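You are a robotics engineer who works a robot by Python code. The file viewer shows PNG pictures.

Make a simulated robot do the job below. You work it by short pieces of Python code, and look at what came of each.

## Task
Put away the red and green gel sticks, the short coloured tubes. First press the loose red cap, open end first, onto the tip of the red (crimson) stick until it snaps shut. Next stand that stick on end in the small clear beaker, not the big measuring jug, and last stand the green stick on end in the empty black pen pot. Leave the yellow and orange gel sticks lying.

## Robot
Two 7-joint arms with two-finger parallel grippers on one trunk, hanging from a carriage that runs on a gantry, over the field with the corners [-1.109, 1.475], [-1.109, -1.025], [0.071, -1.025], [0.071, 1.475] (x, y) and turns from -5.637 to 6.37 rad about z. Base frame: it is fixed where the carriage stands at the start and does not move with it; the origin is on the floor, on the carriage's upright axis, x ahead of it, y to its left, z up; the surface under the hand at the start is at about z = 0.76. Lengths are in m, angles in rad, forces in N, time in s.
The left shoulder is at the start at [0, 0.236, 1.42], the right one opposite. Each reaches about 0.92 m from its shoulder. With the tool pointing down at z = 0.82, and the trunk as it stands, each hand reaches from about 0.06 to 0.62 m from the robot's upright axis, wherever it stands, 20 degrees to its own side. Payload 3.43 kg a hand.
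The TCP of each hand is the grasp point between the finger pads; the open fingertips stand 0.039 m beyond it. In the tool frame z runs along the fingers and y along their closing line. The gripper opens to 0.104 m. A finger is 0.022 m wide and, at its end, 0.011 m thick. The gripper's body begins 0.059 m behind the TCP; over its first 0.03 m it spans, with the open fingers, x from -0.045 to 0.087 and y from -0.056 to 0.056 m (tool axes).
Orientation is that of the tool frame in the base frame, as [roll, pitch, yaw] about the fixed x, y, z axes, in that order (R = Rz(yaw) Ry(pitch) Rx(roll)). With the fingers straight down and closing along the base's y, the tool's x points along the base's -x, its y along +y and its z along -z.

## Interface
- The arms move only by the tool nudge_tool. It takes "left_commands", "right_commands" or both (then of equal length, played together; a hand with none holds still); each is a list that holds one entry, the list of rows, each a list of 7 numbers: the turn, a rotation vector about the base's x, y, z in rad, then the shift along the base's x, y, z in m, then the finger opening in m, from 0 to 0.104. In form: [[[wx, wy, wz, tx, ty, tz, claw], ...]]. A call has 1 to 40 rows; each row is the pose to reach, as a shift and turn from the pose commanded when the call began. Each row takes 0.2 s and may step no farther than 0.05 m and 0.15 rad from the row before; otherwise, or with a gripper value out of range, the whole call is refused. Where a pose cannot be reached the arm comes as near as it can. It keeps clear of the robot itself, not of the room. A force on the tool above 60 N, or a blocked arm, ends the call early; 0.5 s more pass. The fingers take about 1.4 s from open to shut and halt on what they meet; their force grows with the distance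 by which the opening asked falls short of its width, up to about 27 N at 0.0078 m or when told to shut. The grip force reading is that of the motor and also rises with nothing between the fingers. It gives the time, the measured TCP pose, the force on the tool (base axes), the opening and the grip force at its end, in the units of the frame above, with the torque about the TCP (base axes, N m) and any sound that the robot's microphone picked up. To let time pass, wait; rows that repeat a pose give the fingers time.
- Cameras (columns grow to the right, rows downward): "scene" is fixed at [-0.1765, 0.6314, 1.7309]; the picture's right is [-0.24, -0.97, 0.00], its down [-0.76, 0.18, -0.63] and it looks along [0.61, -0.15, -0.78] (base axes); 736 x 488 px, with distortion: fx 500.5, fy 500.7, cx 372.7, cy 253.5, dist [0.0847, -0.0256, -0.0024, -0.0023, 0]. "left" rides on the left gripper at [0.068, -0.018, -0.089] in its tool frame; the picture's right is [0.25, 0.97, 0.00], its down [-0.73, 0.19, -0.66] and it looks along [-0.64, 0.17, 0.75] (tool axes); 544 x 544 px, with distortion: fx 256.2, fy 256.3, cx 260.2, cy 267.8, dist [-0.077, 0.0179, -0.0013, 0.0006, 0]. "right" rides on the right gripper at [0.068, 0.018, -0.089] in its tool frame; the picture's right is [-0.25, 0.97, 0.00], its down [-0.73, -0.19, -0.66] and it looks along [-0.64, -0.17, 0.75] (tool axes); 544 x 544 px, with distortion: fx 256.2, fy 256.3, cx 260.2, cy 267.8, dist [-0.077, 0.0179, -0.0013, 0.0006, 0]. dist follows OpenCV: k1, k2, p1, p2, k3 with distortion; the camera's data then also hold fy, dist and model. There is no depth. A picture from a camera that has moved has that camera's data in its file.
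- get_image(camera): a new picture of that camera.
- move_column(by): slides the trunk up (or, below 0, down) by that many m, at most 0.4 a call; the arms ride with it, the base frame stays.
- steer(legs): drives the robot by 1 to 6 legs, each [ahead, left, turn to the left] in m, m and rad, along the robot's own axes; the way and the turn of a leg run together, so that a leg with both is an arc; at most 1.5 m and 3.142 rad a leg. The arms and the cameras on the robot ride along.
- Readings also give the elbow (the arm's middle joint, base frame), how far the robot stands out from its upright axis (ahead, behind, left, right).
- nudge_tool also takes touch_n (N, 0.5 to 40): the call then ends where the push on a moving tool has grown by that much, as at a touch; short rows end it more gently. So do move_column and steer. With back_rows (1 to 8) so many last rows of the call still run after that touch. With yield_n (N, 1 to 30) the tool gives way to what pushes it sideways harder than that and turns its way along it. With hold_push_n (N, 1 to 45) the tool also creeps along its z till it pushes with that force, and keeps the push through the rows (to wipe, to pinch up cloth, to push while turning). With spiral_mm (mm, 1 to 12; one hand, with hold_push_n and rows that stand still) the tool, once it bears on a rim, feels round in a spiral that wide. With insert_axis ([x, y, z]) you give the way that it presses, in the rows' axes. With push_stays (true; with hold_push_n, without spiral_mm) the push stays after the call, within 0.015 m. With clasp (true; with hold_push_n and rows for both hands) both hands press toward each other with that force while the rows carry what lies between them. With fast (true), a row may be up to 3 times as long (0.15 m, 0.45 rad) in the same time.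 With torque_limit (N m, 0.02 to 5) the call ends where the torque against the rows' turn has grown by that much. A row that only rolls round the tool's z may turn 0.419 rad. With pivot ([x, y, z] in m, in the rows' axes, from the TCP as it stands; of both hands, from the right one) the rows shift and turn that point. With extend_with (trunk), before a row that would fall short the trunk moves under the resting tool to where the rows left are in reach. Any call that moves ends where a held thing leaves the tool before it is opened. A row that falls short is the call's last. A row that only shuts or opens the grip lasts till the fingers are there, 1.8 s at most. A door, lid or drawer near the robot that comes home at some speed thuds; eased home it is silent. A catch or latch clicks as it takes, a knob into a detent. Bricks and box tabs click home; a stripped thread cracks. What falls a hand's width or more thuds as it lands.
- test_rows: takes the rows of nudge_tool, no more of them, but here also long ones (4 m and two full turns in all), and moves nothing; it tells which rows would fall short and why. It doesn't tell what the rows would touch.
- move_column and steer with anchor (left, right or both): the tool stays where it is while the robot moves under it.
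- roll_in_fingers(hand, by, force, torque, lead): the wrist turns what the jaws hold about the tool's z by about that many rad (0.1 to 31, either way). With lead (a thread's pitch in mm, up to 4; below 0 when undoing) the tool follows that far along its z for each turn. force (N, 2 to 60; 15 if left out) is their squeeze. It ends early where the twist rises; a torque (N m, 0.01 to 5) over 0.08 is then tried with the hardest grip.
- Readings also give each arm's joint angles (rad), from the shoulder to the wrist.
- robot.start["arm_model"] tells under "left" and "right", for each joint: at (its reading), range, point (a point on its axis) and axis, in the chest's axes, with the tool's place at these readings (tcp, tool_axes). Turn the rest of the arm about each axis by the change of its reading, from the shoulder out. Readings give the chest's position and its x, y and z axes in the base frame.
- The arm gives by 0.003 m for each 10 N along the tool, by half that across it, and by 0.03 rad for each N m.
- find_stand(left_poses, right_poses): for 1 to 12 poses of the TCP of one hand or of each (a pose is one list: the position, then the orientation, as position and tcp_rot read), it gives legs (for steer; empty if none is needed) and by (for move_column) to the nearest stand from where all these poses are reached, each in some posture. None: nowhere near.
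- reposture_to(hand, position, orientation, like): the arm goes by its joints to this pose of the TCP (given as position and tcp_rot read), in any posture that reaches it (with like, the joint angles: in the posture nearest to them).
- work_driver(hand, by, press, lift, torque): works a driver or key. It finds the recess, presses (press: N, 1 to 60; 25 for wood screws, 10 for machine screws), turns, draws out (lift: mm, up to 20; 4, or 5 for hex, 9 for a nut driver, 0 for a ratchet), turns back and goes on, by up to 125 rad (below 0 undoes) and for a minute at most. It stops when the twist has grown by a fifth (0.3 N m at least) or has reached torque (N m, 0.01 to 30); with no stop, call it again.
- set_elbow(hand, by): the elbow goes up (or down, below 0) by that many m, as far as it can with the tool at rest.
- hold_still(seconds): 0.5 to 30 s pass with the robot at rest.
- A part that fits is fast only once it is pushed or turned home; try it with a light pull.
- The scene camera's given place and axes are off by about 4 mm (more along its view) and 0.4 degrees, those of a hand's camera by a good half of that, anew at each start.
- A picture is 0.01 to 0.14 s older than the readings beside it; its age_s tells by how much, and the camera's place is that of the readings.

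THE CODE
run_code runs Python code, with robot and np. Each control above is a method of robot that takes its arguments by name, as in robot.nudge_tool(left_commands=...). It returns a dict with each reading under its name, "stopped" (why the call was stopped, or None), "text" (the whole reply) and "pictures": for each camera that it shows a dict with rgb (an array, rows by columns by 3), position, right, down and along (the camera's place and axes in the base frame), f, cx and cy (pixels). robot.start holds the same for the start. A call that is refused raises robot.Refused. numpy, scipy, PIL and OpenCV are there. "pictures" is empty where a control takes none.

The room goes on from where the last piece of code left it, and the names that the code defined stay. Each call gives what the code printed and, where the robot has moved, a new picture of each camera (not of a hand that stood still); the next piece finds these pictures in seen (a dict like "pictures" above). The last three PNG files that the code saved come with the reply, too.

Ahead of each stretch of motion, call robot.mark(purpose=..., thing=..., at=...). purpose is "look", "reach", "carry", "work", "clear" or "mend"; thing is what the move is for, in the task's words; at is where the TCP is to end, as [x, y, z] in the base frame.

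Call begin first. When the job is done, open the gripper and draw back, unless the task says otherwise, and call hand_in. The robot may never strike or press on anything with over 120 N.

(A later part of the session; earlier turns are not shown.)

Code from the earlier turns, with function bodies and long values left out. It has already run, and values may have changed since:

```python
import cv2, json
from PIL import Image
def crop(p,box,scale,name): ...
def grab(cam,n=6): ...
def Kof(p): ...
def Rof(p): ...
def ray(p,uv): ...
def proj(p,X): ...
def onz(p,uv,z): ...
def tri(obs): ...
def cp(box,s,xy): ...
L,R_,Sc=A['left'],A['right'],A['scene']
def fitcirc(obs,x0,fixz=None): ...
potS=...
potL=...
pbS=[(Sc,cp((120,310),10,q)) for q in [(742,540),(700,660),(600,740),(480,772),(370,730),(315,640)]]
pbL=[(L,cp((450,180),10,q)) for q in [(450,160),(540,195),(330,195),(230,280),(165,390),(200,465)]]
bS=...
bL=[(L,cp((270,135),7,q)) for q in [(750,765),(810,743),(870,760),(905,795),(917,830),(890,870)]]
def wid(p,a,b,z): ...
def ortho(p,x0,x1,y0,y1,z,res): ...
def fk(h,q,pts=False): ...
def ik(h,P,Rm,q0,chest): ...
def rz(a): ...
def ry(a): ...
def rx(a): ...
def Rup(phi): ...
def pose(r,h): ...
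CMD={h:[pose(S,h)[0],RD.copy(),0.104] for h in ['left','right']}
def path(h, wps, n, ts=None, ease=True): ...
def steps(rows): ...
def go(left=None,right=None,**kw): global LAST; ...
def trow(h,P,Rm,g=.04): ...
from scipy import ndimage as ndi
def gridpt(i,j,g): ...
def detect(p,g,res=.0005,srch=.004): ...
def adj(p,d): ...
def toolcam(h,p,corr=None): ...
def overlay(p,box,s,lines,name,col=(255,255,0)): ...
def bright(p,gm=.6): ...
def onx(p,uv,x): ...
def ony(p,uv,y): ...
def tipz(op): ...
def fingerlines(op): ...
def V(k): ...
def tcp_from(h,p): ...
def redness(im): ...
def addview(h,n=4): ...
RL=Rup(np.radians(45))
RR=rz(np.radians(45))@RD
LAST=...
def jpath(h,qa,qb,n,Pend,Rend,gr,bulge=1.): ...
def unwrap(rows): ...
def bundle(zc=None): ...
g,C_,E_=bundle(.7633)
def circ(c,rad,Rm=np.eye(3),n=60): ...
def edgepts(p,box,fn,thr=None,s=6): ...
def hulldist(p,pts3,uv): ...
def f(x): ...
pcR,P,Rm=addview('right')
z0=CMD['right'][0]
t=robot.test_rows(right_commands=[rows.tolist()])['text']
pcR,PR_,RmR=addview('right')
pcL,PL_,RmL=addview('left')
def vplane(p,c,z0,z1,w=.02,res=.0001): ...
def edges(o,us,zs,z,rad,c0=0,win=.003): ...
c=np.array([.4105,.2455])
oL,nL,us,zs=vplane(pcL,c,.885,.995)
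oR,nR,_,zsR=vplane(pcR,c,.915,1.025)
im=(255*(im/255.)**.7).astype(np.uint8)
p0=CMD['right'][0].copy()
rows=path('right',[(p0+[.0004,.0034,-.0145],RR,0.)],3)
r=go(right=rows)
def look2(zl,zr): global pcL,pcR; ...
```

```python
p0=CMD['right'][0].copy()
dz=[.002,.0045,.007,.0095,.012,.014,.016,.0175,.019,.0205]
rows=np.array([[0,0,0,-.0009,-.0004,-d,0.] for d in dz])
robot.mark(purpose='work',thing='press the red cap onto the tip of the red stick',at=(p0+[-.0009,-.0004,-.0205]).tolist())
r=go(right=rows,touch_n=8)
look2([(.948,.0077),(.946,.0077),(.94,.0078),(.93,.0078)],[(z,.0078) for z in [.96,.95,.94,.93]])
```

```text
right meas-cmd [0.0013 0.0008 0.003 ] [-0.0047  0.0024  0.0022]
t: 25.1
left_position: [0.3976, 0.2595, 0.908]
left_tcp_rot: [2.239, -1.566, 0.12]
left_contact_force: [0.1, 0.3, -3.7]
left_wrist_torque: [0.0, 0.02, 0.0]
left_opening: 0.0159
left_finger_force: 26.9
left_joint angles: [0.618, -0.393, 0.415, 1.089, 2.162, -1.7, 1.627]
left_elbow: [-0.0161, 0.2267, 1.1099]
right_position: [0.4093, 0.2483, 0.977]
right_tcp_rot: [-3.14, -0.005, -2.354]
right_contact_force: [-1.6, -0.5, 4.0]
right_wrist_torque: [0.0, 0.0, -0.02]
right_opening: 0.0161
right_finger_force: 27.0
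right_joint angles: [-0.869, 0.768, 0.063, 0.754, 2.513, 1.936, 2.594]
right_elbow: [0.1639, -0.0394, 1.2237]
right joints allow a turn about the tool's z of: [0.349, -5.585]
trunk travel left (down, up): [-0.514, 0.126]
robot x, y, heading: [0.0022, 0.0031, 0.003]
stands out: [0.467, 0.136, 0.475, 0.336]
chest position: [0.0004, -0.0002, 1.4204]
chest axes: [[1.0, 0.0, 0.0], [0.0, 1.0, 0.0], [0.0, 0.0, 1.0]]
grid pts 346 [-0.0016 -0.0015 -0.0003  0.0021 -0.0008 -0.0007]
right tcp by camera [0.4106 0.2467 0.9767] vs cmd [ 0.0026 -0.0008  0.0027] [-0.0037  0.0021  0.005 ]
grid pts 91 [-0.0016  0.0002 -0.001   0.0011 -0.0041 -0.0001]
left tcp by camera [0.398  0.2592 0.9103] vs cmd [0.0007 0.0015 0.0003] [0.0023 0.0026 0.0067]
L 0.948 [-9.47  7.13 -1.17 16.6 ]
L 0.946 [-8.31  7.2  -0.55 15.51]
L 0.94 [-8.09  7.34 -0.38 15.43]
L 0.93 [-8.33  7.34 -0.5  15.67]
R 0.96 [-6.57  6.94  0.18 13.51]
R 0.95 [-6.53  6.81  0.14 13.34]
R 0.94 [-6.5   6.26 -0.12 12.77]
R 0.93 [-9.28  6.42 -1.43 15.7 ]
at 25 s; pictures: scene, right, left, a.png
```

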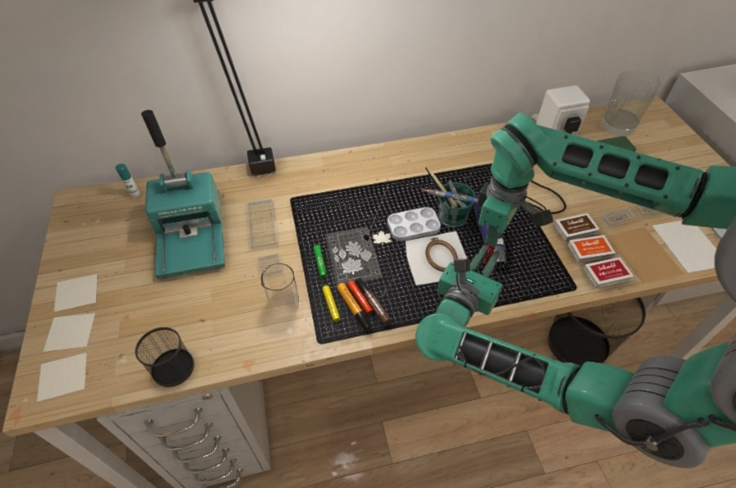

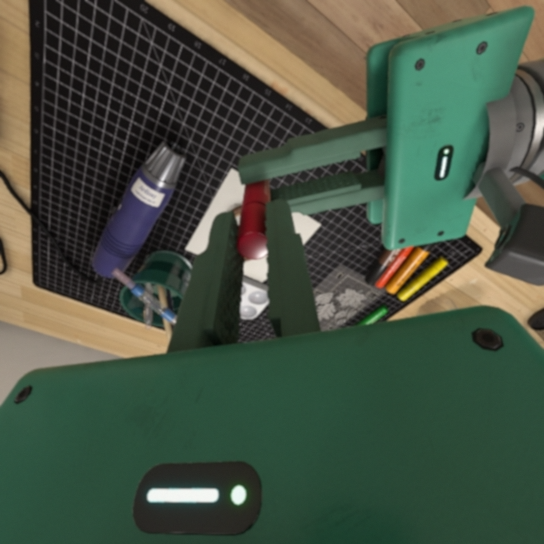

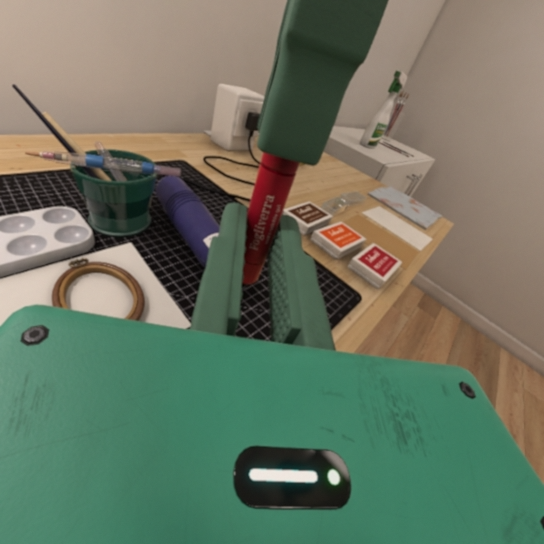

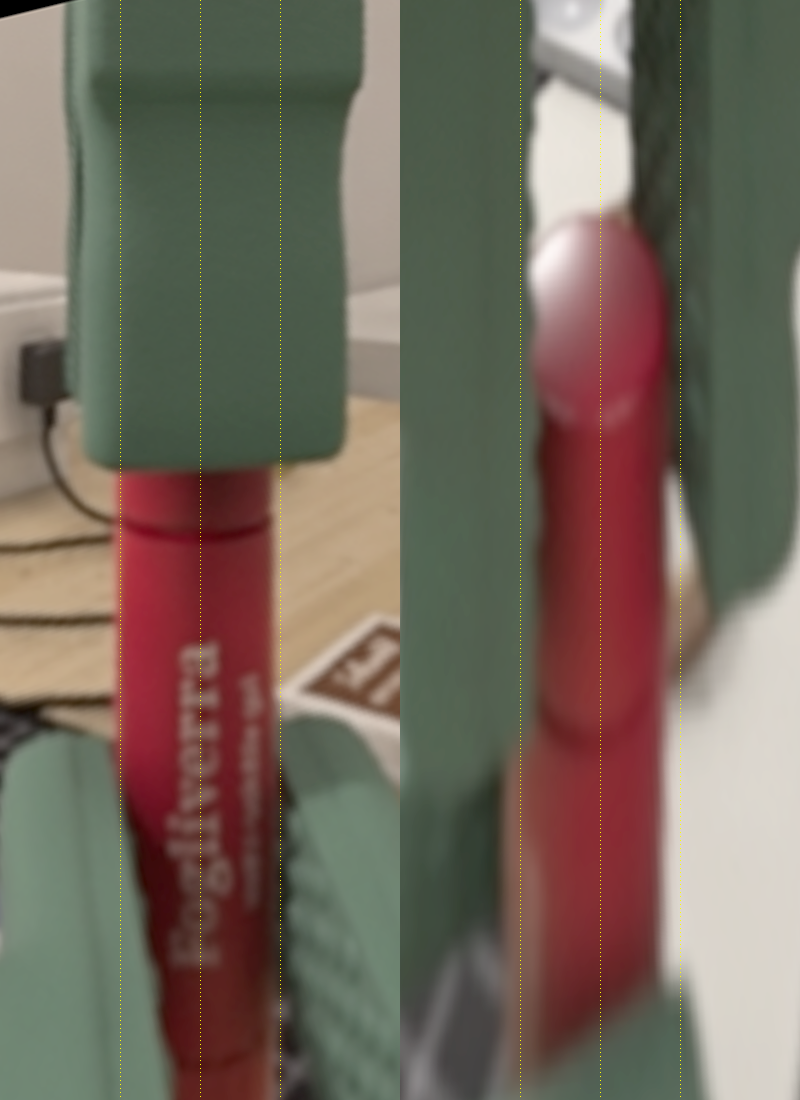

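```python
preL=pcL
p0=CMD['right'][0].copy()
rows=np.array([[0,0,0,0,0,-d,0.] for d in np.arange(1,7)*.0012])
robot.mark(purpose='work',thing='press the red cap home until it snaps',at=(p0+[0,0,-.0072]).tolist())
r=go(right=rows,touch_n=20)
look2([(.946,.0077),(.93,.0078)],[])
a=overlay(bright(preL,.7),(240,140,320,220),8,[],None);b=overlay(bright(pcL,.7),(240,140,320,220),8,[],None)
Image.fromarray(np.hstack([a,b])).save('b.png')
```

```text
right meas-cmd [0.0012 0.0018 0.008 ] [-0.0031  0.004   0.0022]
t: 26.6
left_position: [0.3973, 0.2597, 0.9073]
left_tcp_rot: [2.115, -1.563, 0.247]
left_contact_force: [3.1, 5.0, -12.5]
left_wrist_torque: [-0.02, 0.21, 0.06]
left_opening: 0.0159
left_finger_force: 27.1
left_joint angles: [0.62, -0.391, 0.414, 1.086, 2.161, -1.696, 1.628]
left_elbow: [-0.0161, 0.2267, 1.1099]
right_position: [0.4092, 0.2493, 0.9748]
right_tcp_rot: [3.141, -0.005, -2.354]
right_contact_force: [-1.8, -4.9, 11.7]
right_wrist_torque: [-0.16, 0.09, 0.05]
right_opening: 0.0161
right_finger_force: 26.8
right_joint angles: [-0.869, 0.777, 0.056, 0.744, 2.52, 1.923, 2.601]
right_elbow: [0.1659, -0.0384, 1.2234]
right joints allow a turn about the tool's z of: [0.349, -5.76]
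trunk travel left (down, up): [-0.514, 0.126]
robot x, y, heading: [0.0022, 0.0031, 0.003]
stands out: [0.467, 0.136, 0.476, 0.336]
chest position: [0.0004, -0.0002, 1.4204]
chest axes: [[1.0, 0.0, 0.0], [0.0, 1.0, 0.0], [0.0, 0.0, 1.0]]
heard: snap
grid pts 318 [-0.0005 -0.0016 -0.0002  0.0027  0.0008 -0.0002]
right tcp by camera [0.4108 0.2479 0.9742] vs cmd [0.0028 0.0004 0.0074] [-0.0038  0.0028  0.004 ]
grid pts 70 [-0.0016 -0.0006 -0.0016 -0.0008 -0.0032  0.0013]
left tcp by camera [0.3982 0.2602 0.9088] vs cmd [ 0.0009  0.0024 -0.0012] [0.0001 0.0071 0.0086]
L 0.946 [-10.48   6.59  -1.95  17.07]
L 0.93 [-9.19  6.47 -1.36 15.66]
at 27 s; pictures: scene, left, a.png, b.png
```

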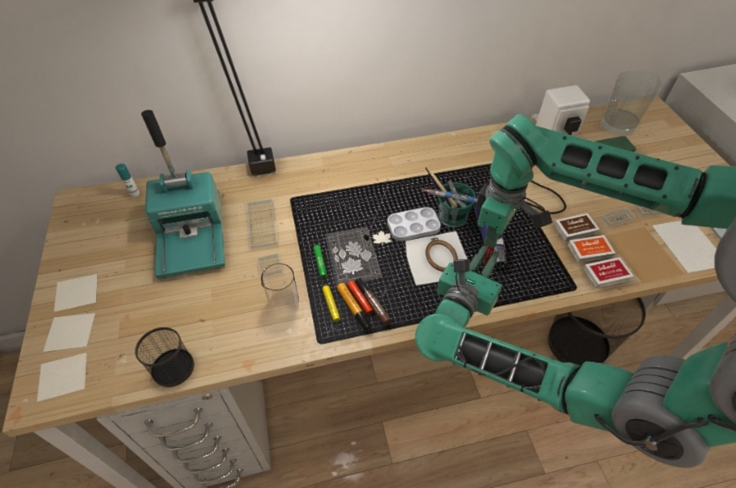

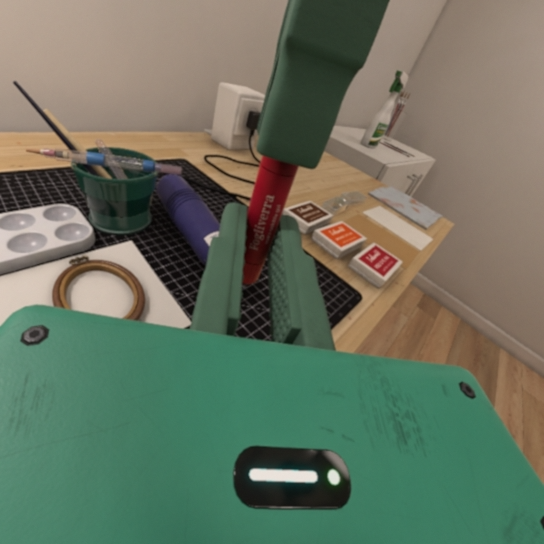

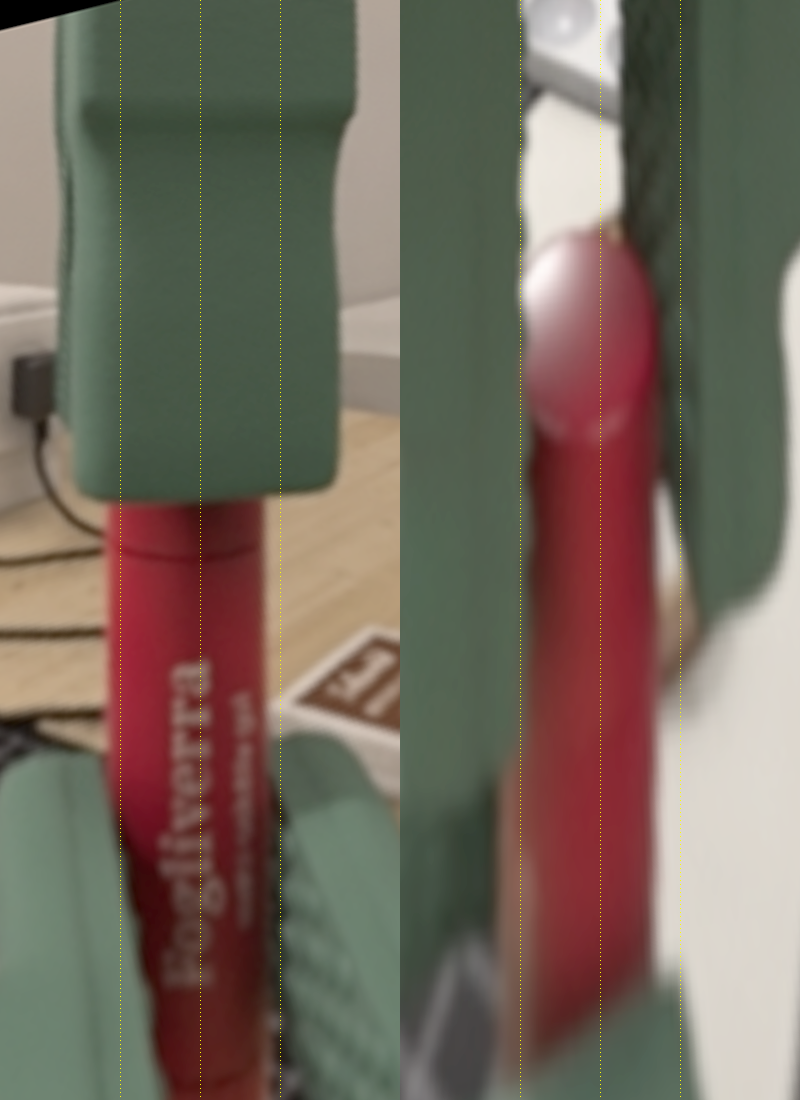

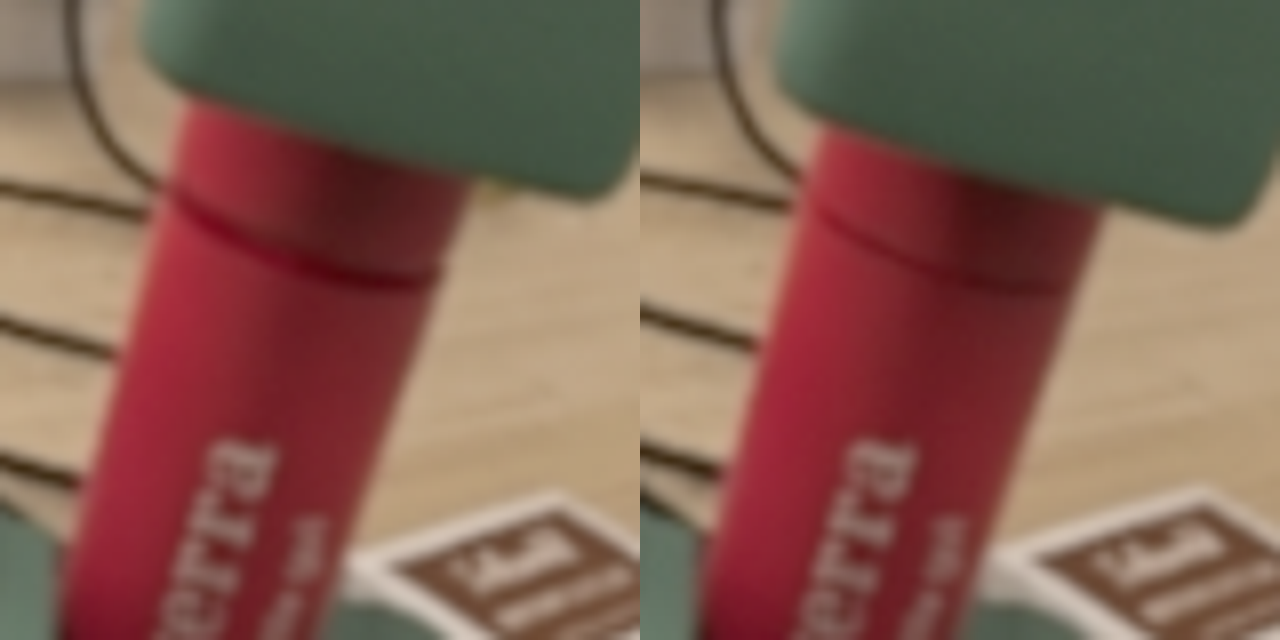

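```python
preL=pcL
p0=CMD['right'][0].copy()
rows=np.array([[0,0,0,0,-.0005*d/.0092,d,0.] for d in [.003,.006,.008,.0092]])
robot.mark(purpose='work',thing='light pull on the red cap to check it',at=(p0+[0,0,.0092]).tolist())
r=go(right=rows)
look2([(.946,.0077),(.93,.0078)],[])
a=overlay(bright(preL,.7),(240,140,320,220),8,[],None);b=overlay(bright(pcL,.7),(240,140,320,220),8,[],None)
Image.fromarray(np.hstack([a,b])).save('b.png')
```

```text
right meas-cmd [0.0015 0.0002 0.002 ] [-0.001   0.0032  0.0022]
t: 27.6
left_position: [0.3978, 0.2573, 0.909]
left_tcp_rot: [-0.786, -1.571, -3.139]
left_contact_force: [-0.3, 0.2, -2.0]
left_wrist_torque: [-0.07, 0.02, 0.03]
left_opening: 0.0159
left_finger_force: 27.1
left_joint angles: [0.616, -0.393, 0.415, 1.091, 2.166, -1.7, 1.625]
left_elbow: [-0.0161, 0.2267, 1.1099]
right_position: [0.4095, 0.2472, 0.978]
right_tcp_rot: [3.14, -0.003, -2.354]
right_contact_force: [0.2, -1.2, 1.2]
right_wrist_torque: [0.01, 0.0, -0.03]
right_opening: 0.0161
right_finger_force: 26.5
right_joint angles: [-0.869, 0.764, 0.065, 0.757, 2.513, 1.937, 2.592]
right_elbow: [0.1662, -0.0398, 1.2234]
right joints allow a turn about the tool's z of: [0.349, -5.585]
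trunk travel left (down, up): [-0.514, 0.126]
robot x, y, heading: [0.0022, 0.0031, 0.003]
stands out: [0.467, 0.136, 0.475, 0.336]
chest position: [0.0004, -0.0002, 1.4204]
chest axes: [[1.0, 0.0, 0.0], [0.0, 1.0, -0.0001], [0.0, 0.0001, 1.0]]
grid pts 364 [-0.0023 -0.0011  0.0001  0.0003  0.0005 -0.0001]
right tcp by camera [0.4105 0.2467 0.9766] vs cmd [ 0.0025 -0.0003  0.0006] [-0.0019  0.0027  0.0046]
grid pts 95 [-0.0008 -0.0005 -0.0015 -0.0003 -0.002   0.0005]
left tcp by camera [0.3983 0.2593 0.9113] vs cmd [0.001  0.0016 0.0013] [ 0.0028 -0.0022  0.0058]
L 0.946 [-8.34  7.2  -0.57 15.54]
L 0.93 [-8.52  7.17 -0.67 15.69]
at 28 s; pictures: scene, left, a.png, b.png
```

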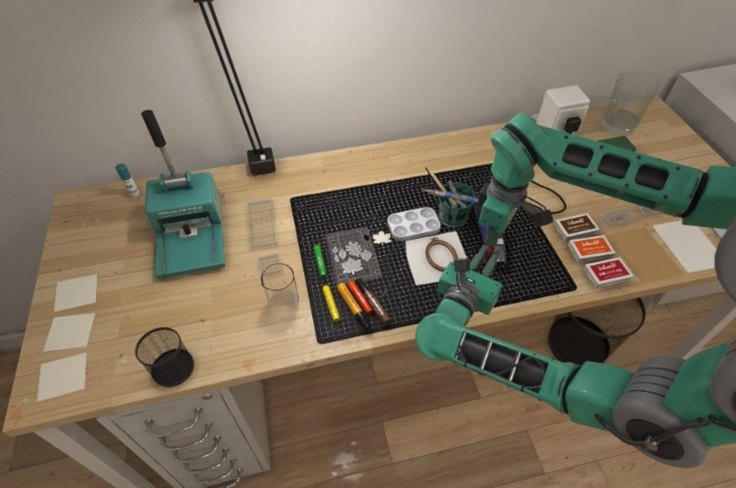

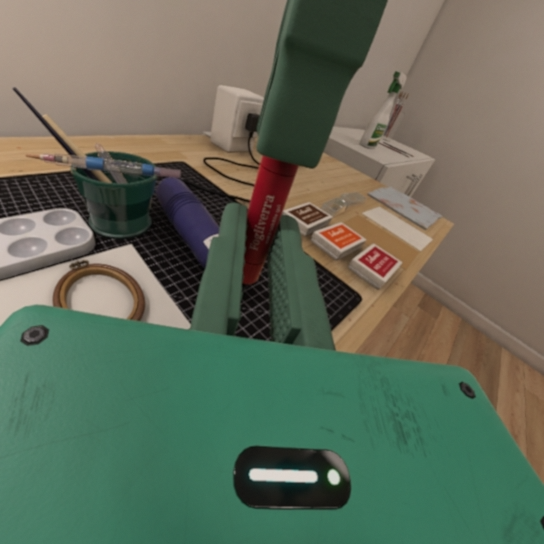

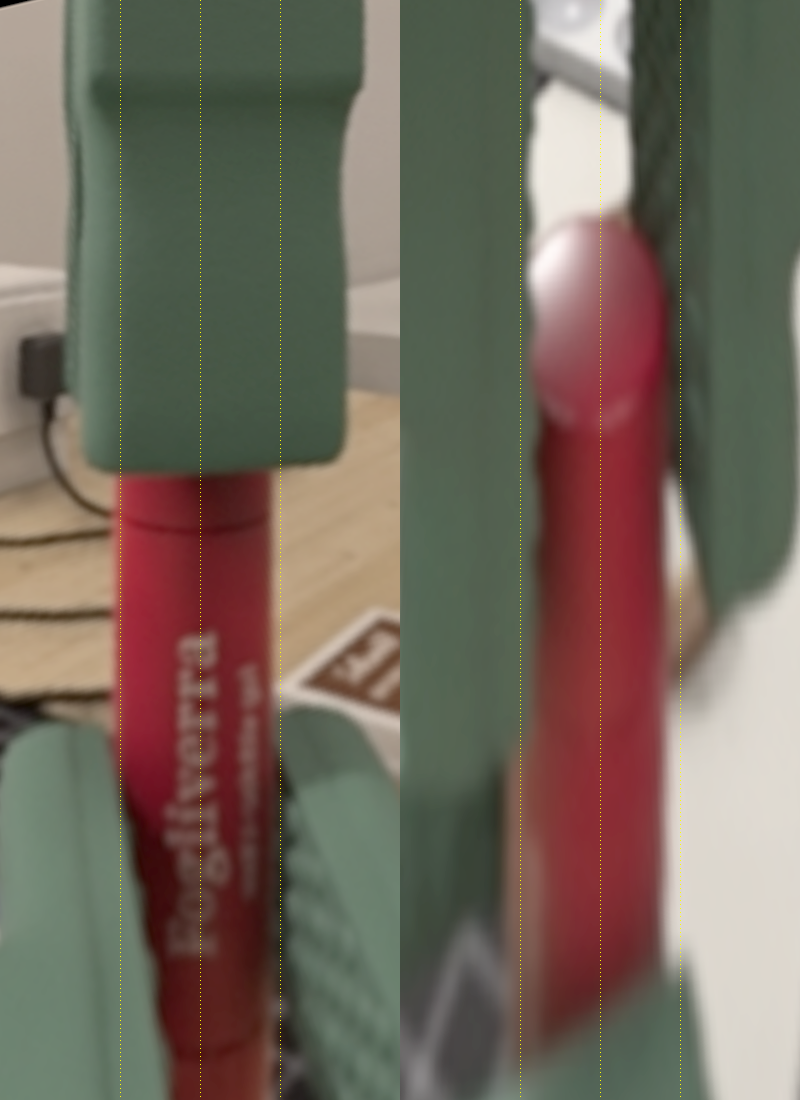

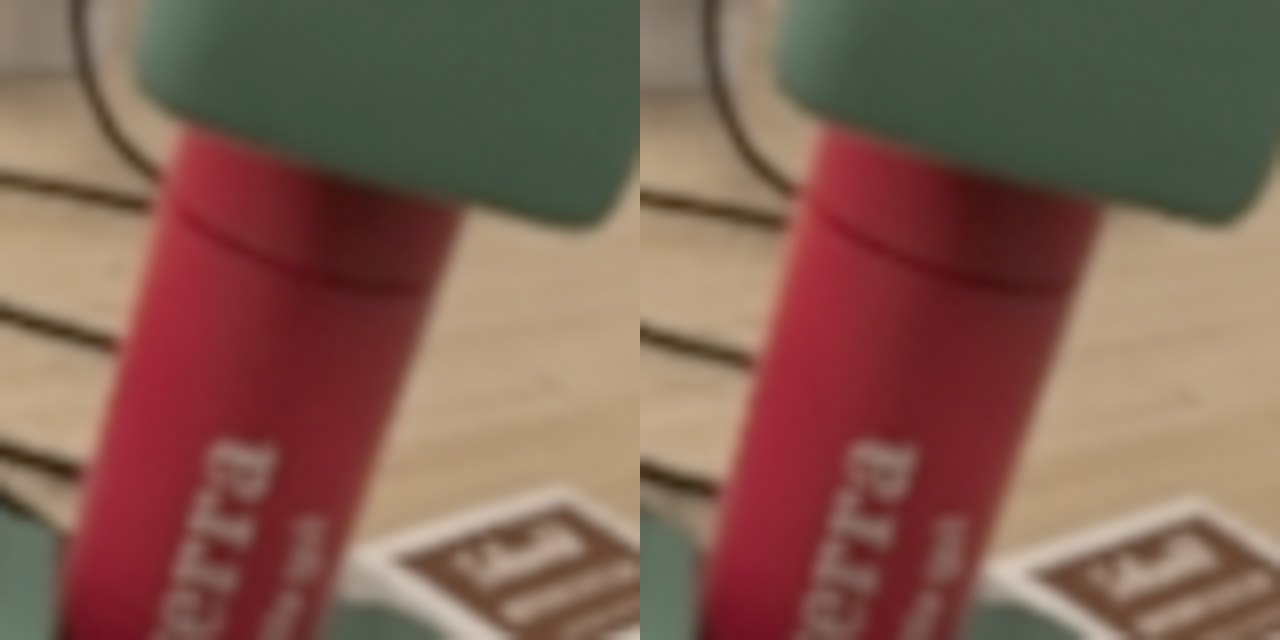

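```python
preL=pcL
p0=CMD['right'][0].copy()
robot.mark(purpose='work',thing='light pull on the red cap to check it',at=(p0+[0,0,.002]).tolist())
r=go(right=[[0,0,0,0,0,.002,0.]])
look2([(.946,.0077),(.93,.0078)],[])
a=overlay(bright(preL,.7),(240,140,320,220),8,[],None);b=overlay(bright(pcL,.7),(240,140,320,220),8,[],None)
Image.fromarray(np.hstack([a,b])).save('a.png')
```

```text
right meas-cmd [ 0.0011  0.0002 -0.0011] [-0.0004  0.001   0.0022]
t: 28.2
left_position: [0.3974, 0.2581, 0.9111]
left_tcp_rot: [-0.994, -1.566, -2.931]
left_contact_force: [-1.9, -2.5, 2.8]
left_wrist_torque: [0.02, -0.14, -0.01]
left_opening: 0.0159
left_finger_force: 27.0
left_joint angles: [0.616, -0.394, 0.415, 1.093, 2.168, -1.702, 1.623]
left_elbow: [-0.0161, 0.2267, 1.1099]
right_position: [0.4091, 0.2472, 0.9769]
right_tcp_rot: [-3.142, -0.001, -2.354]
right_contact_force: [1.0, 2.2, -2.7]
right_wrist_torque: [0.12, -0.04, 0.01]
right_opening: 0.0161
right_finger_force: 27.2
right_joint angles: [-0.869, 0.757, 0.07, 0.764, 2.512, 1.943, 2.59]
right_elbow: [0.1654, -0.0431, 1.2223]
right joints allow a turn about the tool's z of: [0.349, -5.585]
trunk travel left (down, up): [-0.514, 0.126]
robot x, y, heading: [0.0022, 0.0031, 0.003]
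stands out: [0.467, 0.136, 0.475, 0.336]
chest position: [0.0004, -0.0002, 1.4204]
chest axes: [[1.0, 0.0, 0.0], [0.0, 1.0, 0.0], [0.0, 0.0, 1.0]]
grid pts 367 [-0.0011 -0.0012 -0.0001  0.0008  0.0008 -0.0019]
right tcp by camera [0.4104 0.2464 0.9775] vs cmd [ 0.0024 -0.0006 -0.0005] [-0.001   0.0014  0.0045]
grid pts 80 [-0.0009 -0.0007 -0.0016  0.0001 -0.0023 -0.0001]
left tcp by camera [0.3984 0.259  0.912 ] vs cmd [0.0011 0.0013 0.002 ] [ 0.0032 -0.0048  0.005 ]
L 0.946 [-8.12  7.4  -0.36 15.52]
L 0.93 [-8.29  7.34 -0.47 15.64]
at 28 s; pictures: scene, left, a.png
```

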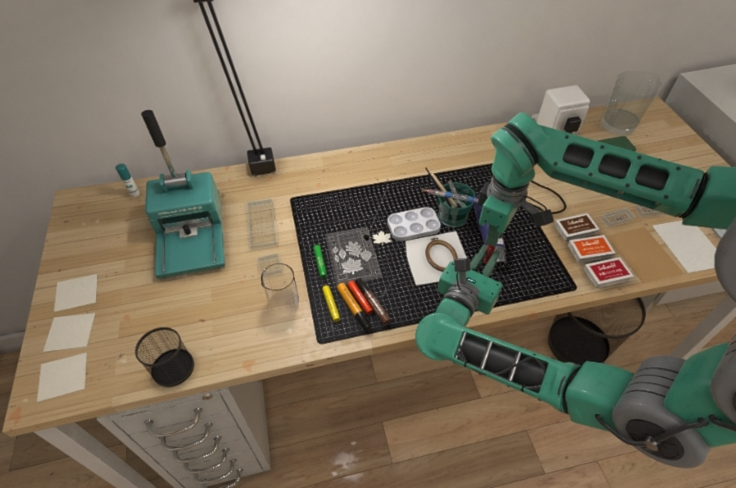

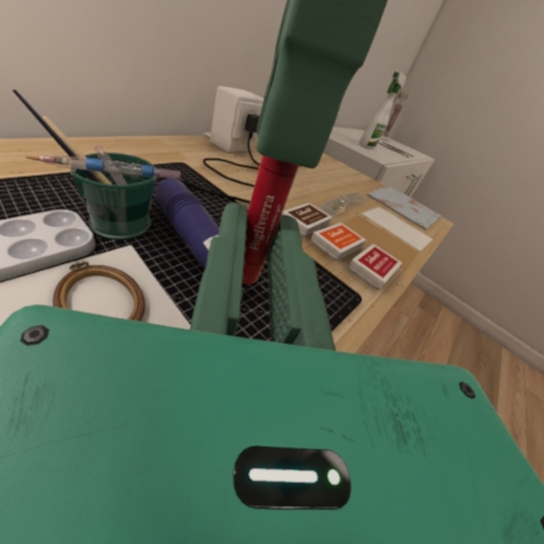

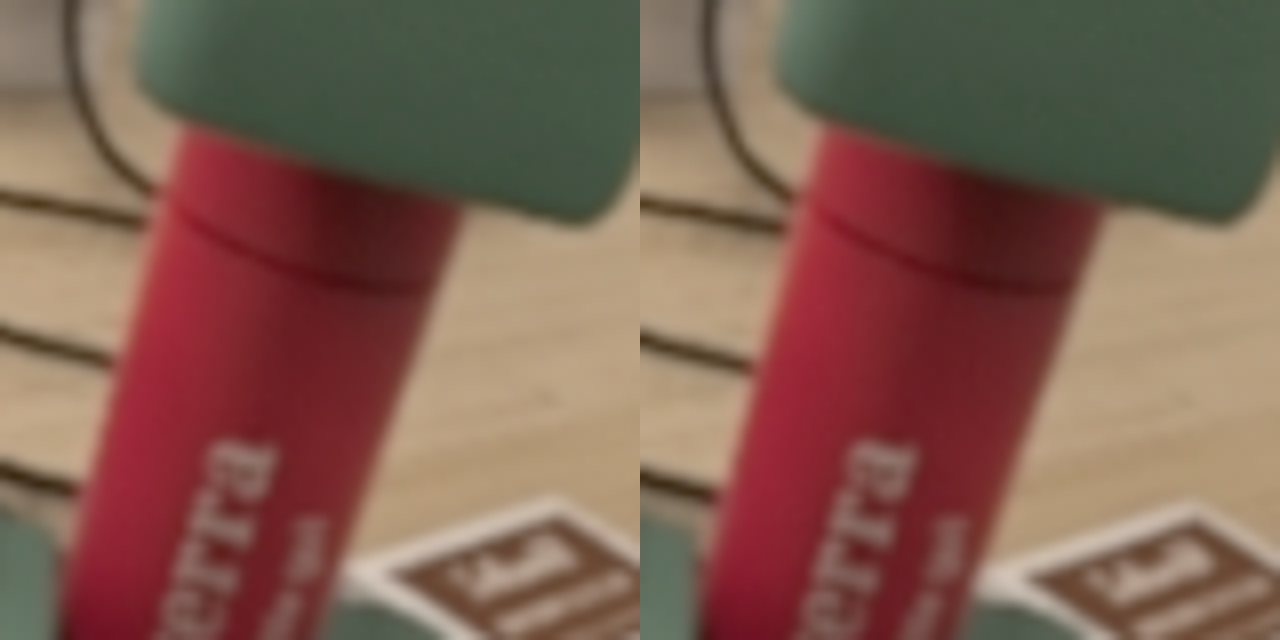

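```python
Sc2=V(0);L2=V(1)
def sw(obs): return [((Sc2 if p is Sc else L2),uv) for p,uv in obs]
print('pot rim',fitcirc(sw(potS+potL),[.4,.9,.86,.04]));print('pot base',fitcirc(sw(pbS+pbL),[.4,.9,.76,.04]))
print('beaker rim',fitcirc(sw(bS+bL),[.45,.68,.86,.035]))
o=np.hstack([ortho(p,.49,.65,.555,.615,g[2]+.008,.0002) for p in (Sc2,L2,pcR)]);Image.fromarray(o).save('a.png')
crop(pcR,(400,255,500,325),10,'b.png')
def Rpick(al,yaw=0): 
    z=np.array([np.sin(al),0,-np.cos(al)]);x=np.array([np.cos(al),0,np.sin(al)]);return rz(yaw)@np.c_[x,np.cross(z,x),z]
al=np.radians(50)
qRn=np.array(LAST['right_joint angles'])
for chx in [(.06,.44,1.42),(.06,.44,1.35),(.06,.44,1.33),(.06,.5,1.42),(.06,.55,1.42)]:
    chx=np.array(chx);print(chx)
    print(' beaker',*ik('right',np.array([.497,.684,.857]),RR,qRn,chx))
    print(' green ',*ik('left',np.array([.53,.585,.787]),Rpick(al),np.array([-.3,-.3,.5,1.,2.1,.4,1.]),chx))
    for yw in [-45,-70,-90]:
        Rp=rz(np.radians(yw))@ry(np.pi/2)@Rpick(al)
        print(' pot',yw,*ik('left',np.array([.388,.925,.84])-.02*Rp[:,2],Rp,np.array([.3,-.3,.6,1.1,1.9,2.,-1.]),chx))
```

```text
pot rim (array([0.3848, 0.9223, 0.8544, 0.039 ]), np.float64(0.00209561777800589))
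pot base (array([0.3832, 0.9216, 0.764 , 0.0404]), np.float64(0.0014540023205581384))
beaker rim (array([0.4955, 0.685 , 0.8561, 0.0347]), np.float64(0.0018120213433667764))
[0.06 0.44 1.42]
 beaker [-0.8322  1.0712 -0.228   0.3279  2.7686  1.328   2.8153] 0.026040352964118538
 green  [-0.2892 -0.4385  0.6023  0.9639  2.3512  0.4066  0.7432] 8.515646882367175e-06
 pot -45 [ 0.3168 -0.1074  0.6531  0.7991  1.8241  2.074  -1.7677] 4.63855183188173e-06
 pot -70 [ 0.2758 -0.3605  0.6989  1.0395  1.8921  1.7716 -1.94  ] 4.5073672855605995e-06
 pot -90 [ 0.2912 -0.5416  0.7037  1.2177  2.0079  1.4688 -2.0945] 7.003884662007358e-06
[0.06 0.44 1.35]
 beaker [-0.8322  1.1438 -0.2124  0.3456  2.6989  1.5173  2.7456] 0.00025296223094080817
 green  [-0.2892 -0.601   0.7244  1.1792  2.5193  0.5779  0.4653] 1.2018838384050164e-05
 pot -45 [ 0.3168 -0.2638  0.9079  0.8466  1.6955  2.2625 -1.9678] 7.357004485072472e-06
 pot -70 [ 0.2758 -0.4851  0.8653  1.1543  1.8159  1.9384 -2.121 ] 6.073629180619748e-06
 pot -90 [ 0.2912 -0.6484  0.821   1.3684  1.9737  1.6282 -2.2647] 7.584754017105229e-06
[0.06 0.44 1.33]
 beaker [-0.8322  0.9698 -0.079   0.5269  2.6235  1.7012  2.6702] 1.3113887612826924e-05
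 green  [-0.2892 -0.6348  0.7468  1.2397  2.5432  0.6294  0.4081] 1.2198420286569537e-05
 pot -45 [ 0.3168 -0.3043  0.9884  0.8414  1.6586  2.3106 -2.0207] 8.35415954492846e-06
 pot -70 [ 0.2758 -0.5161  0.9155  1.177   1.7909  1.9848 -2.1719] 6.609349558007799e-06
 pot -90 [ 0.2912 -0.6733  0.855   1.4044  1.9598  1.6743 -2.3128] 7.767521282735224e-06
[0.06 0.5  1.42]
 beaker [-0.7655  0.8452 -0.1127  0.5415  2.7001  1.5142  2.6802] 1.3462362868038834e-05
 green  [-0.4587 -0.3292  0.5077  0.9666  2.1589  0.5461  0.9541] 1.5570125493677997e-06
 pot -45 [ 0.1875 -0.1857  0.7088  0.8239  1.8024  2.1864 -1.7293] 5.022343805213018e-06
 pot -70 [ 0.1243 -0.414   0.7265  1.0626  1.8544  1.8992 -1.8839] 4.3313594372693885e-06
 pot -90 [ 0.1163 -0.5873  0.7145  1.2475  1.9488  1.608  -2.0106] 5.7639029065737735e-06
[0.06 0.55 1.42]
 beaker [-0.7025  0.5707  0.0052  0.8345  2.6277  1.6915  2.5447] 1.934782267264165e-06
 green  [-0.5816 -0.2257  0.4602  0.9128  2.0588  0.6487  1.0682] 2.988328058658827e-06
 pot -45 [ 0.0746 -0.2243  0.7473  0.8205  1.7913  2.2763 -1.6882] 5.551486067229013e-06
 pot -70 [-0.0068 -0.4329  0.7473  1.0567  1.8269  2.0085 -1.8365] 4.4959507819778384e-06
 pot -90 [-0.0356 -0.5994  0.7261  1.2451  1.9048  1.7332 -1.9472] 4.977211028796516e-06
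at 28 s; pictures: a.png, b.png
```

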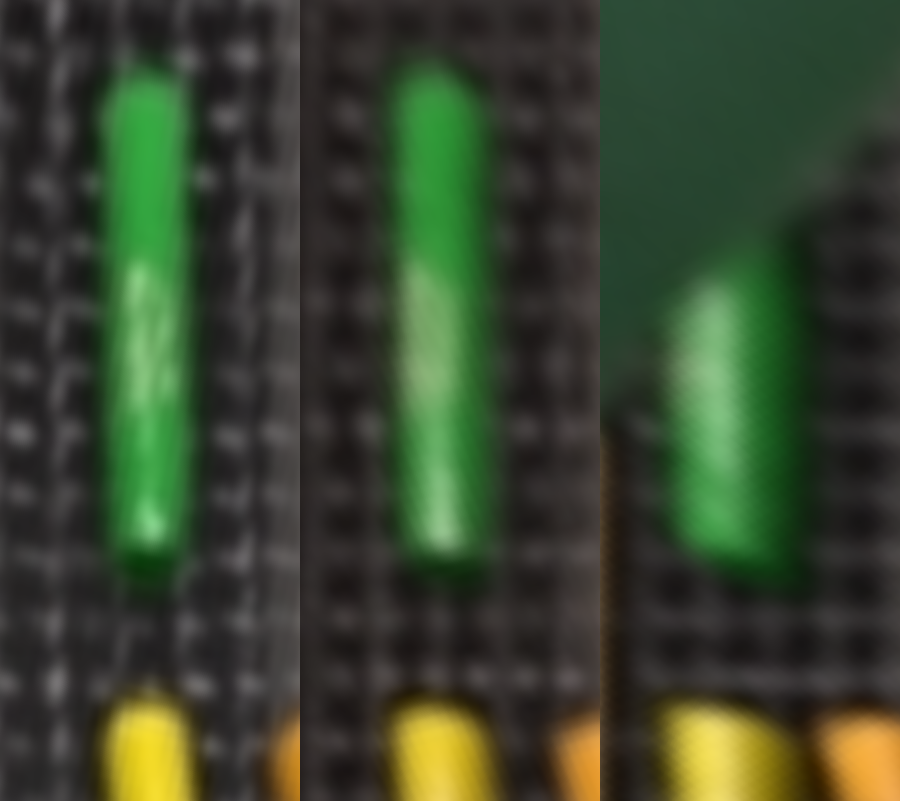

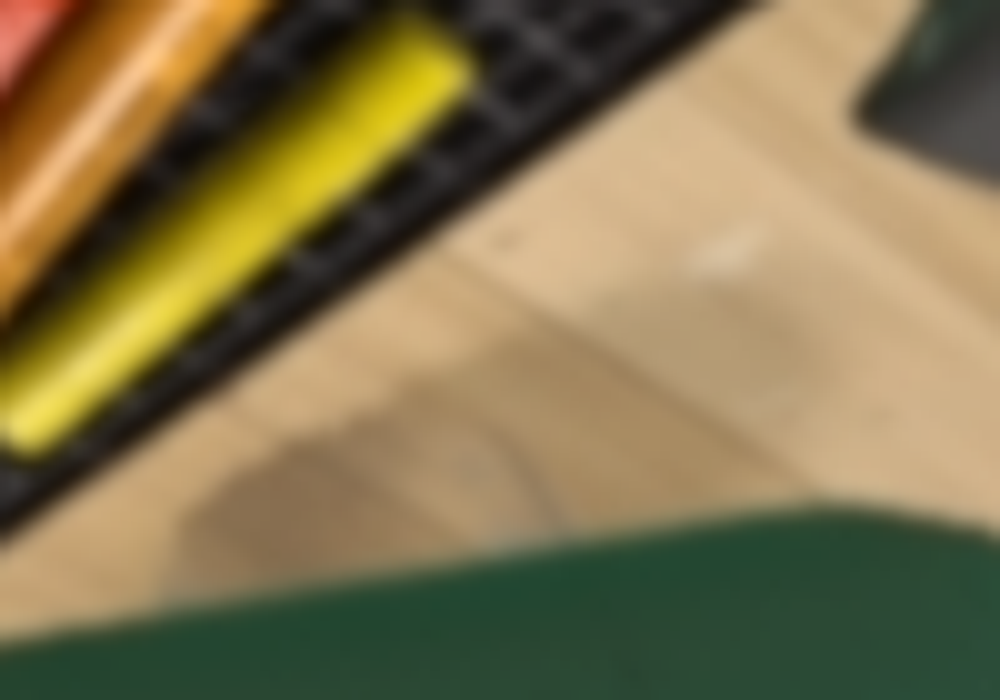

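```python
robot.mark(purpose='clear',thing='left hand lets go of the capped red stick',at=[.335,.27,.955])
r=go(left=[[0,0,0,0,0,0,.036]])
assert r['left_opening']>.03
RL2=Rpick(np.radians(70),np.radians(-35))
pl=CMD['left'][0].copy();pr=CMD['right'][0].copy()
rl=path('left',[(pl-.02*RL[:,2]+[0,0,.003],RL,.036),((.335,.27,.955),RL2,.036)],6,ts=[.3,1])
rr_=path('right',[(pr+[.012,-.015,0],RR,0.),((.432,.172,.982),RR,0.)],6,ts=[.3,1])
print(steps(rl),steps(rr_))
t=robot.test_rows(left_commands=[rl.tolist()],right_commands=[rr_.tolist()])['text'];print(t);assert t.startswith('every')
r=go(left=rl,right=rr_)
pcR,PR_,RmR=addview('right');pcL,PL_,RmL=addview('left')
oL,nL,us,zs=vplane(pcL,PR_[:2],.875,.985);oR,nR,_,zsR=vplane(pcR,PR_[:2],.86,.97)
im=np.hstack([oL[:1100],oR[:1100]]);im=(255*(im/255.)**.7).astype(np.uint8)
for x in (120,200,280,520,600,680): im[::4,x]=(255,255,0)
Image.fromarray(im).save('a.png');print(nL,nR)
```

```text
left meas-cmd [0.     0.0005 0.0011] [-0.0004 -0.0068  0.0028]
t: 30.1
left_position: [0.3973, 0.2582, 0.9111]
left_tcp_rot: [-0.725, -1.564, 3.084]
left_contact_force: [-0.3, 0.1, 0.3]
left_mean force: [-0.09, -0.05, 0.06]
left_wrist_torque: [0.0, 0.01, -0.02]
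left_opening: 0.0355
left_finger_force: 0.0
left_joint angles: [0.614, -0.394, 0.417, 1.094, 2.169, -1.702, 1.625]
left_elbow: [-0.0161, 0.2267, 1.1099]
right_position: [0.4089, 0.2463, 0.979]
right_tcp_rot: [-3.141, -0.004, -2.353]
right_contact_force: [0.0, 0.1, -0.8]
right_mean force: [0.23, 0.04, -0.53]
right_wrist_torque: [-0.01, -0.02, -0.01]
right_opening: 0.0161
right_finger_force: 27.2
right_joint angles: [-0.869, 0.759, 0.072, 0.763, 2.506, 1.95, 2.587]
right_elbow: [0.1649, -0.0416, 1.2208]
left joints allow a turn about the tool's z of: [4.538, -1.396]
trunk travel left (down, up): [-0.514, 0.126]
robot x, y, heading: [0.0022, 0.0031, 0.003]
stands out: [0.467, 0.137, 0.475, 0.336]
chest position: [0.0004, -0.0002, 1.4204]
chest axes: [[1.0, 0.0, 0.0], [0.0, 1.0, 0.0], [0.0, 0.0, 1.0]]
(np.float64(0.01923191102935102), np.float64(0.13793939202559088)) (np.float64(0.017974821037783934), np.float64(0.0))
every row is in reach
left meas-cmd [-0.0006  0.0004  0.0003] [-0.0026  0.0015  0.0018]
right meas-cmd [ 0.0012 -0.0004 -0.0012] [-0.0018  0.001   0.0032]
t: 31.7
left_position: [0.3344, 0.2704, 0.9553]
left_tcp_rot: [3.133, -1.222, -0.601]
left_contact_force: [-0.6, 0.1, 0.3]
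left_wrist_torque: [-0.01, 0.0, 0.02]
left_opening: 0.0355
left_finger_force: 0.1
left_joint angles: [0.723, -0.876, 0.6, 1.616, 1.712, -1.511, 1.873]
left_elbow: [-0.0992, 0.1505, 1.1501]
right_position: [0.4332, 0.1716, 0.9808]
right_tcp_rot: [-3.141, -0.002, -2.353]
right_contact_force: [-0.4, -0.3, -0.3]
right_wrist_torque: [-0.02, 0.0, 0.0]
right_opening: 0.0161
right_finger_force: 27.4
right_joint angles: [-0.756, 0.532, 0.19, 0.977, 2.421, 2.105, 2.389]
right_elbow: [0.1568, -0.0895, 1.1864]
left joints allow a turn about the tool's z of: [4.887, -1.222]
right joints allow a turn about the tool's z of: [0.524, -5.411]
trunk travel left (down, up): [-0.514, 0.126]
robot x, y, heading: [0.0022, 0.0031, 0.003]
stands out: [0.49, 0.183, 0.447, 0.336]
chest position: [0.0003, -0.0003, 1.4204]
chest axes: [[1.0, 0.0, -0.0001], [0.0, 1.0, -0.0002], [0.0001, 0.0002, 1.0]]
grid pts 462 [-0.0012 -0.0011  0.0003  0.0017 -0.0012  0.0012]
right tcp by camera [0.4345 0.1715 0.9807] vs cmd [ 0.0025 -0.0005 -0.0013] [-0.0029  0.0014  0.0043]
grid pts 297 [-0.0018 -0.0005 -0.0005  0.0003 -0.0035  0.0014]
left tcp by camera [0.3366 0.2704 0.957 ] vs cmd [0.0016 0.0004 0.002 ] [ 0.0001 -0.0016  0.0017]
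[-0.7295 -0.684   0.    ] [ 0.4696 -0.8829  0.    ]
at 32 s; pictures: scene, right, left, a.png
```

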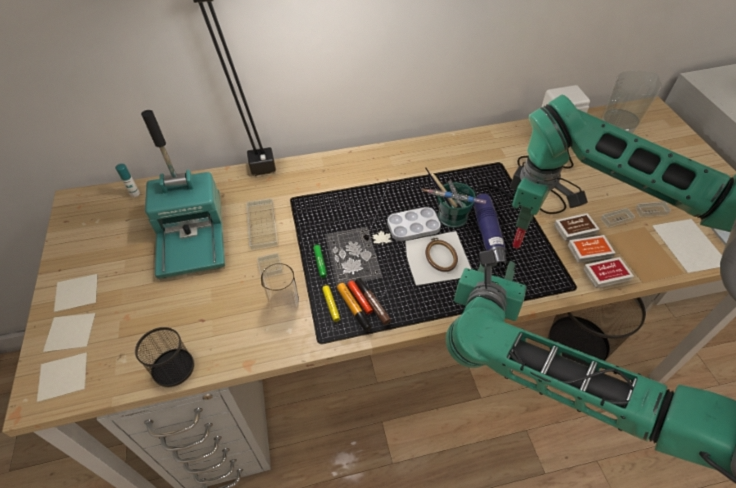

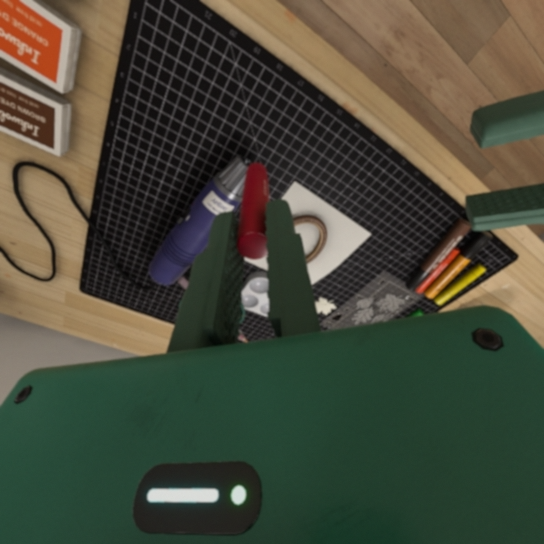

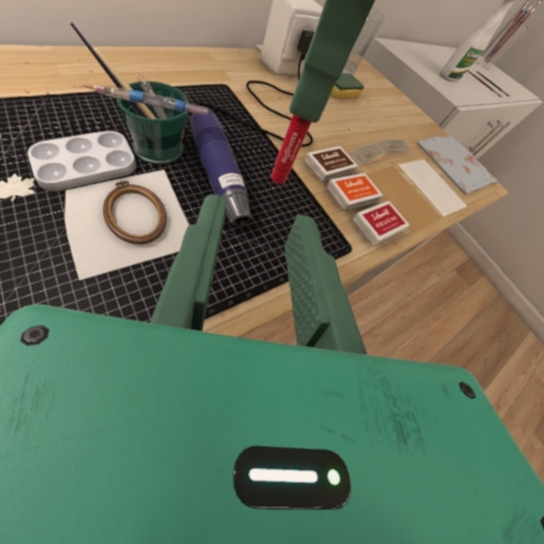

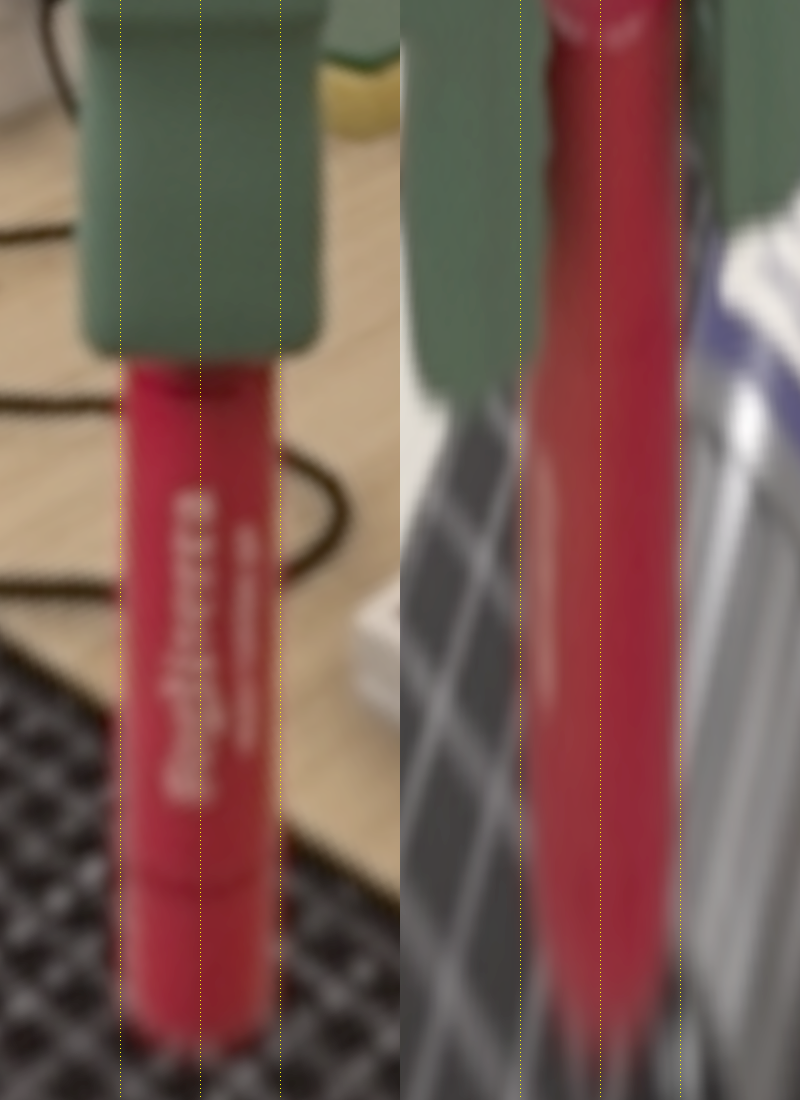

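```python
before=LAST
robot.mark(purpose='carry',thing='capped red stick, to the small clear beaker',at=[.4955,.685,.981])
r=robot.steer(legs=[[.061,.512,0]]);LAST=r;print(r['text'])
Rc0=np.array(before['chest axes']).T;Rc1=np.array(r['chest axes']).T
dh=r['robot x, y, heading'][2]-before['robot x, y, heading'][2];dR=rz(np.arctan2(Rc1[1,0],Rc1[0,0]));print(dh,dR)
for h in CMD:
    CMD[h][0]=dR@(CMD[h][0]-before['chest position'])+r['chest position'];CMD[h][1]=dR@CMD[h][1]
    print(h,CMD[h][0],pose(r,h)[0])
pcR,PR_,RmR=addview('right');pcL,PL_,RmL=addview('left')
BK=np.array([.4955,.685,.856])
overlay(bright(pcR,.9),(190,110,340,270),6,[circ(BK,.035),circ([BK[0],BK[1],.76],.033)],'a.png');overlay(bright(pcL,.9),(190,150,340,310),6,[circ(BK,.035),circ([BK[0],BK[1],.76],.033)],'b.png');
```

```text
t: 35.0
left_position: [0.3985, 0.7815, 0.955]
left_tcp_rot: [3.132, -1.226, -0.607]
left_contact_force: [0.1, -0.4, 0.4]
left_wrist_torque: [0.0, 0.03, 0.0]
left_opening: 0.0355
left_finger_force: 0.2
left_joint angles: [0.721, -0.871, 0.599, 1.611, 1.716, -1.511, 1.869]
left_elbow: [-0.0365, 0.6665, 1.1536]
right_position: [0.4963, 0.6828, 0.9818]
right_tcp_rot: [-3.142, -0.004, -2.356]
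right_contact_force: [0.4, 0.3, -1.4]
right_wrist_torque: [-0.01, -0.01, -0.01]
right_opening: 0.0161
right_finger_force: 26.6
right_joint angles: [-0.757, 0.534, 0.188, 0.976, 2.421, 2.105, 2.389]
right_elbow: [0.2212, 0.4243, 1.1816]
trunk travel left (down, up): [-0.514, 0.126]
robot x, y, heading: [0.0614, 0.5147, -0.004]
stands out: [0.49, 0.182, 0.447, 0.336]
chest position: [0.0609, 0.5136, 1.4195]
chest axes: [[1.0, -0.0053, 0.0], [0.0053, 1.0, 0.0001], [0.0, -0.0001, 1.0]]
-0.007 [[ 1.      0.0053  0.    ]
 [-0.0053  1.     -0.    ]
 [-0.      0.      1.    ]]
left [0.397  0.7821 0.9541] [0.3985 0.7815 0.955 ]
right [0.4935 0.6836 0.9811] [0.4963 0.6828 0.9818]
grid pts 195 [-0.0003 -0.001  -0.      0.0026  0.0006 -0.0004]
right tcp by camera [0.4964 0.6819 0.9815] vs cmd [ 0.0029 -0.0017  0.0004] [-0.0044  0.0028  0.0044]
grid pts 267 [ 0.0005  0.0007 -0.0008 -0.0012 -0.0022 -0.0023]
left tcp by camera [0.3996 0.7808 0.9564] vs cmd [ 0.0026 -0.0013  0.0023] [-0.0026 -0.0018  0.0022]
at 35 s; pictures: scene, right, left, a.png, b.png
```

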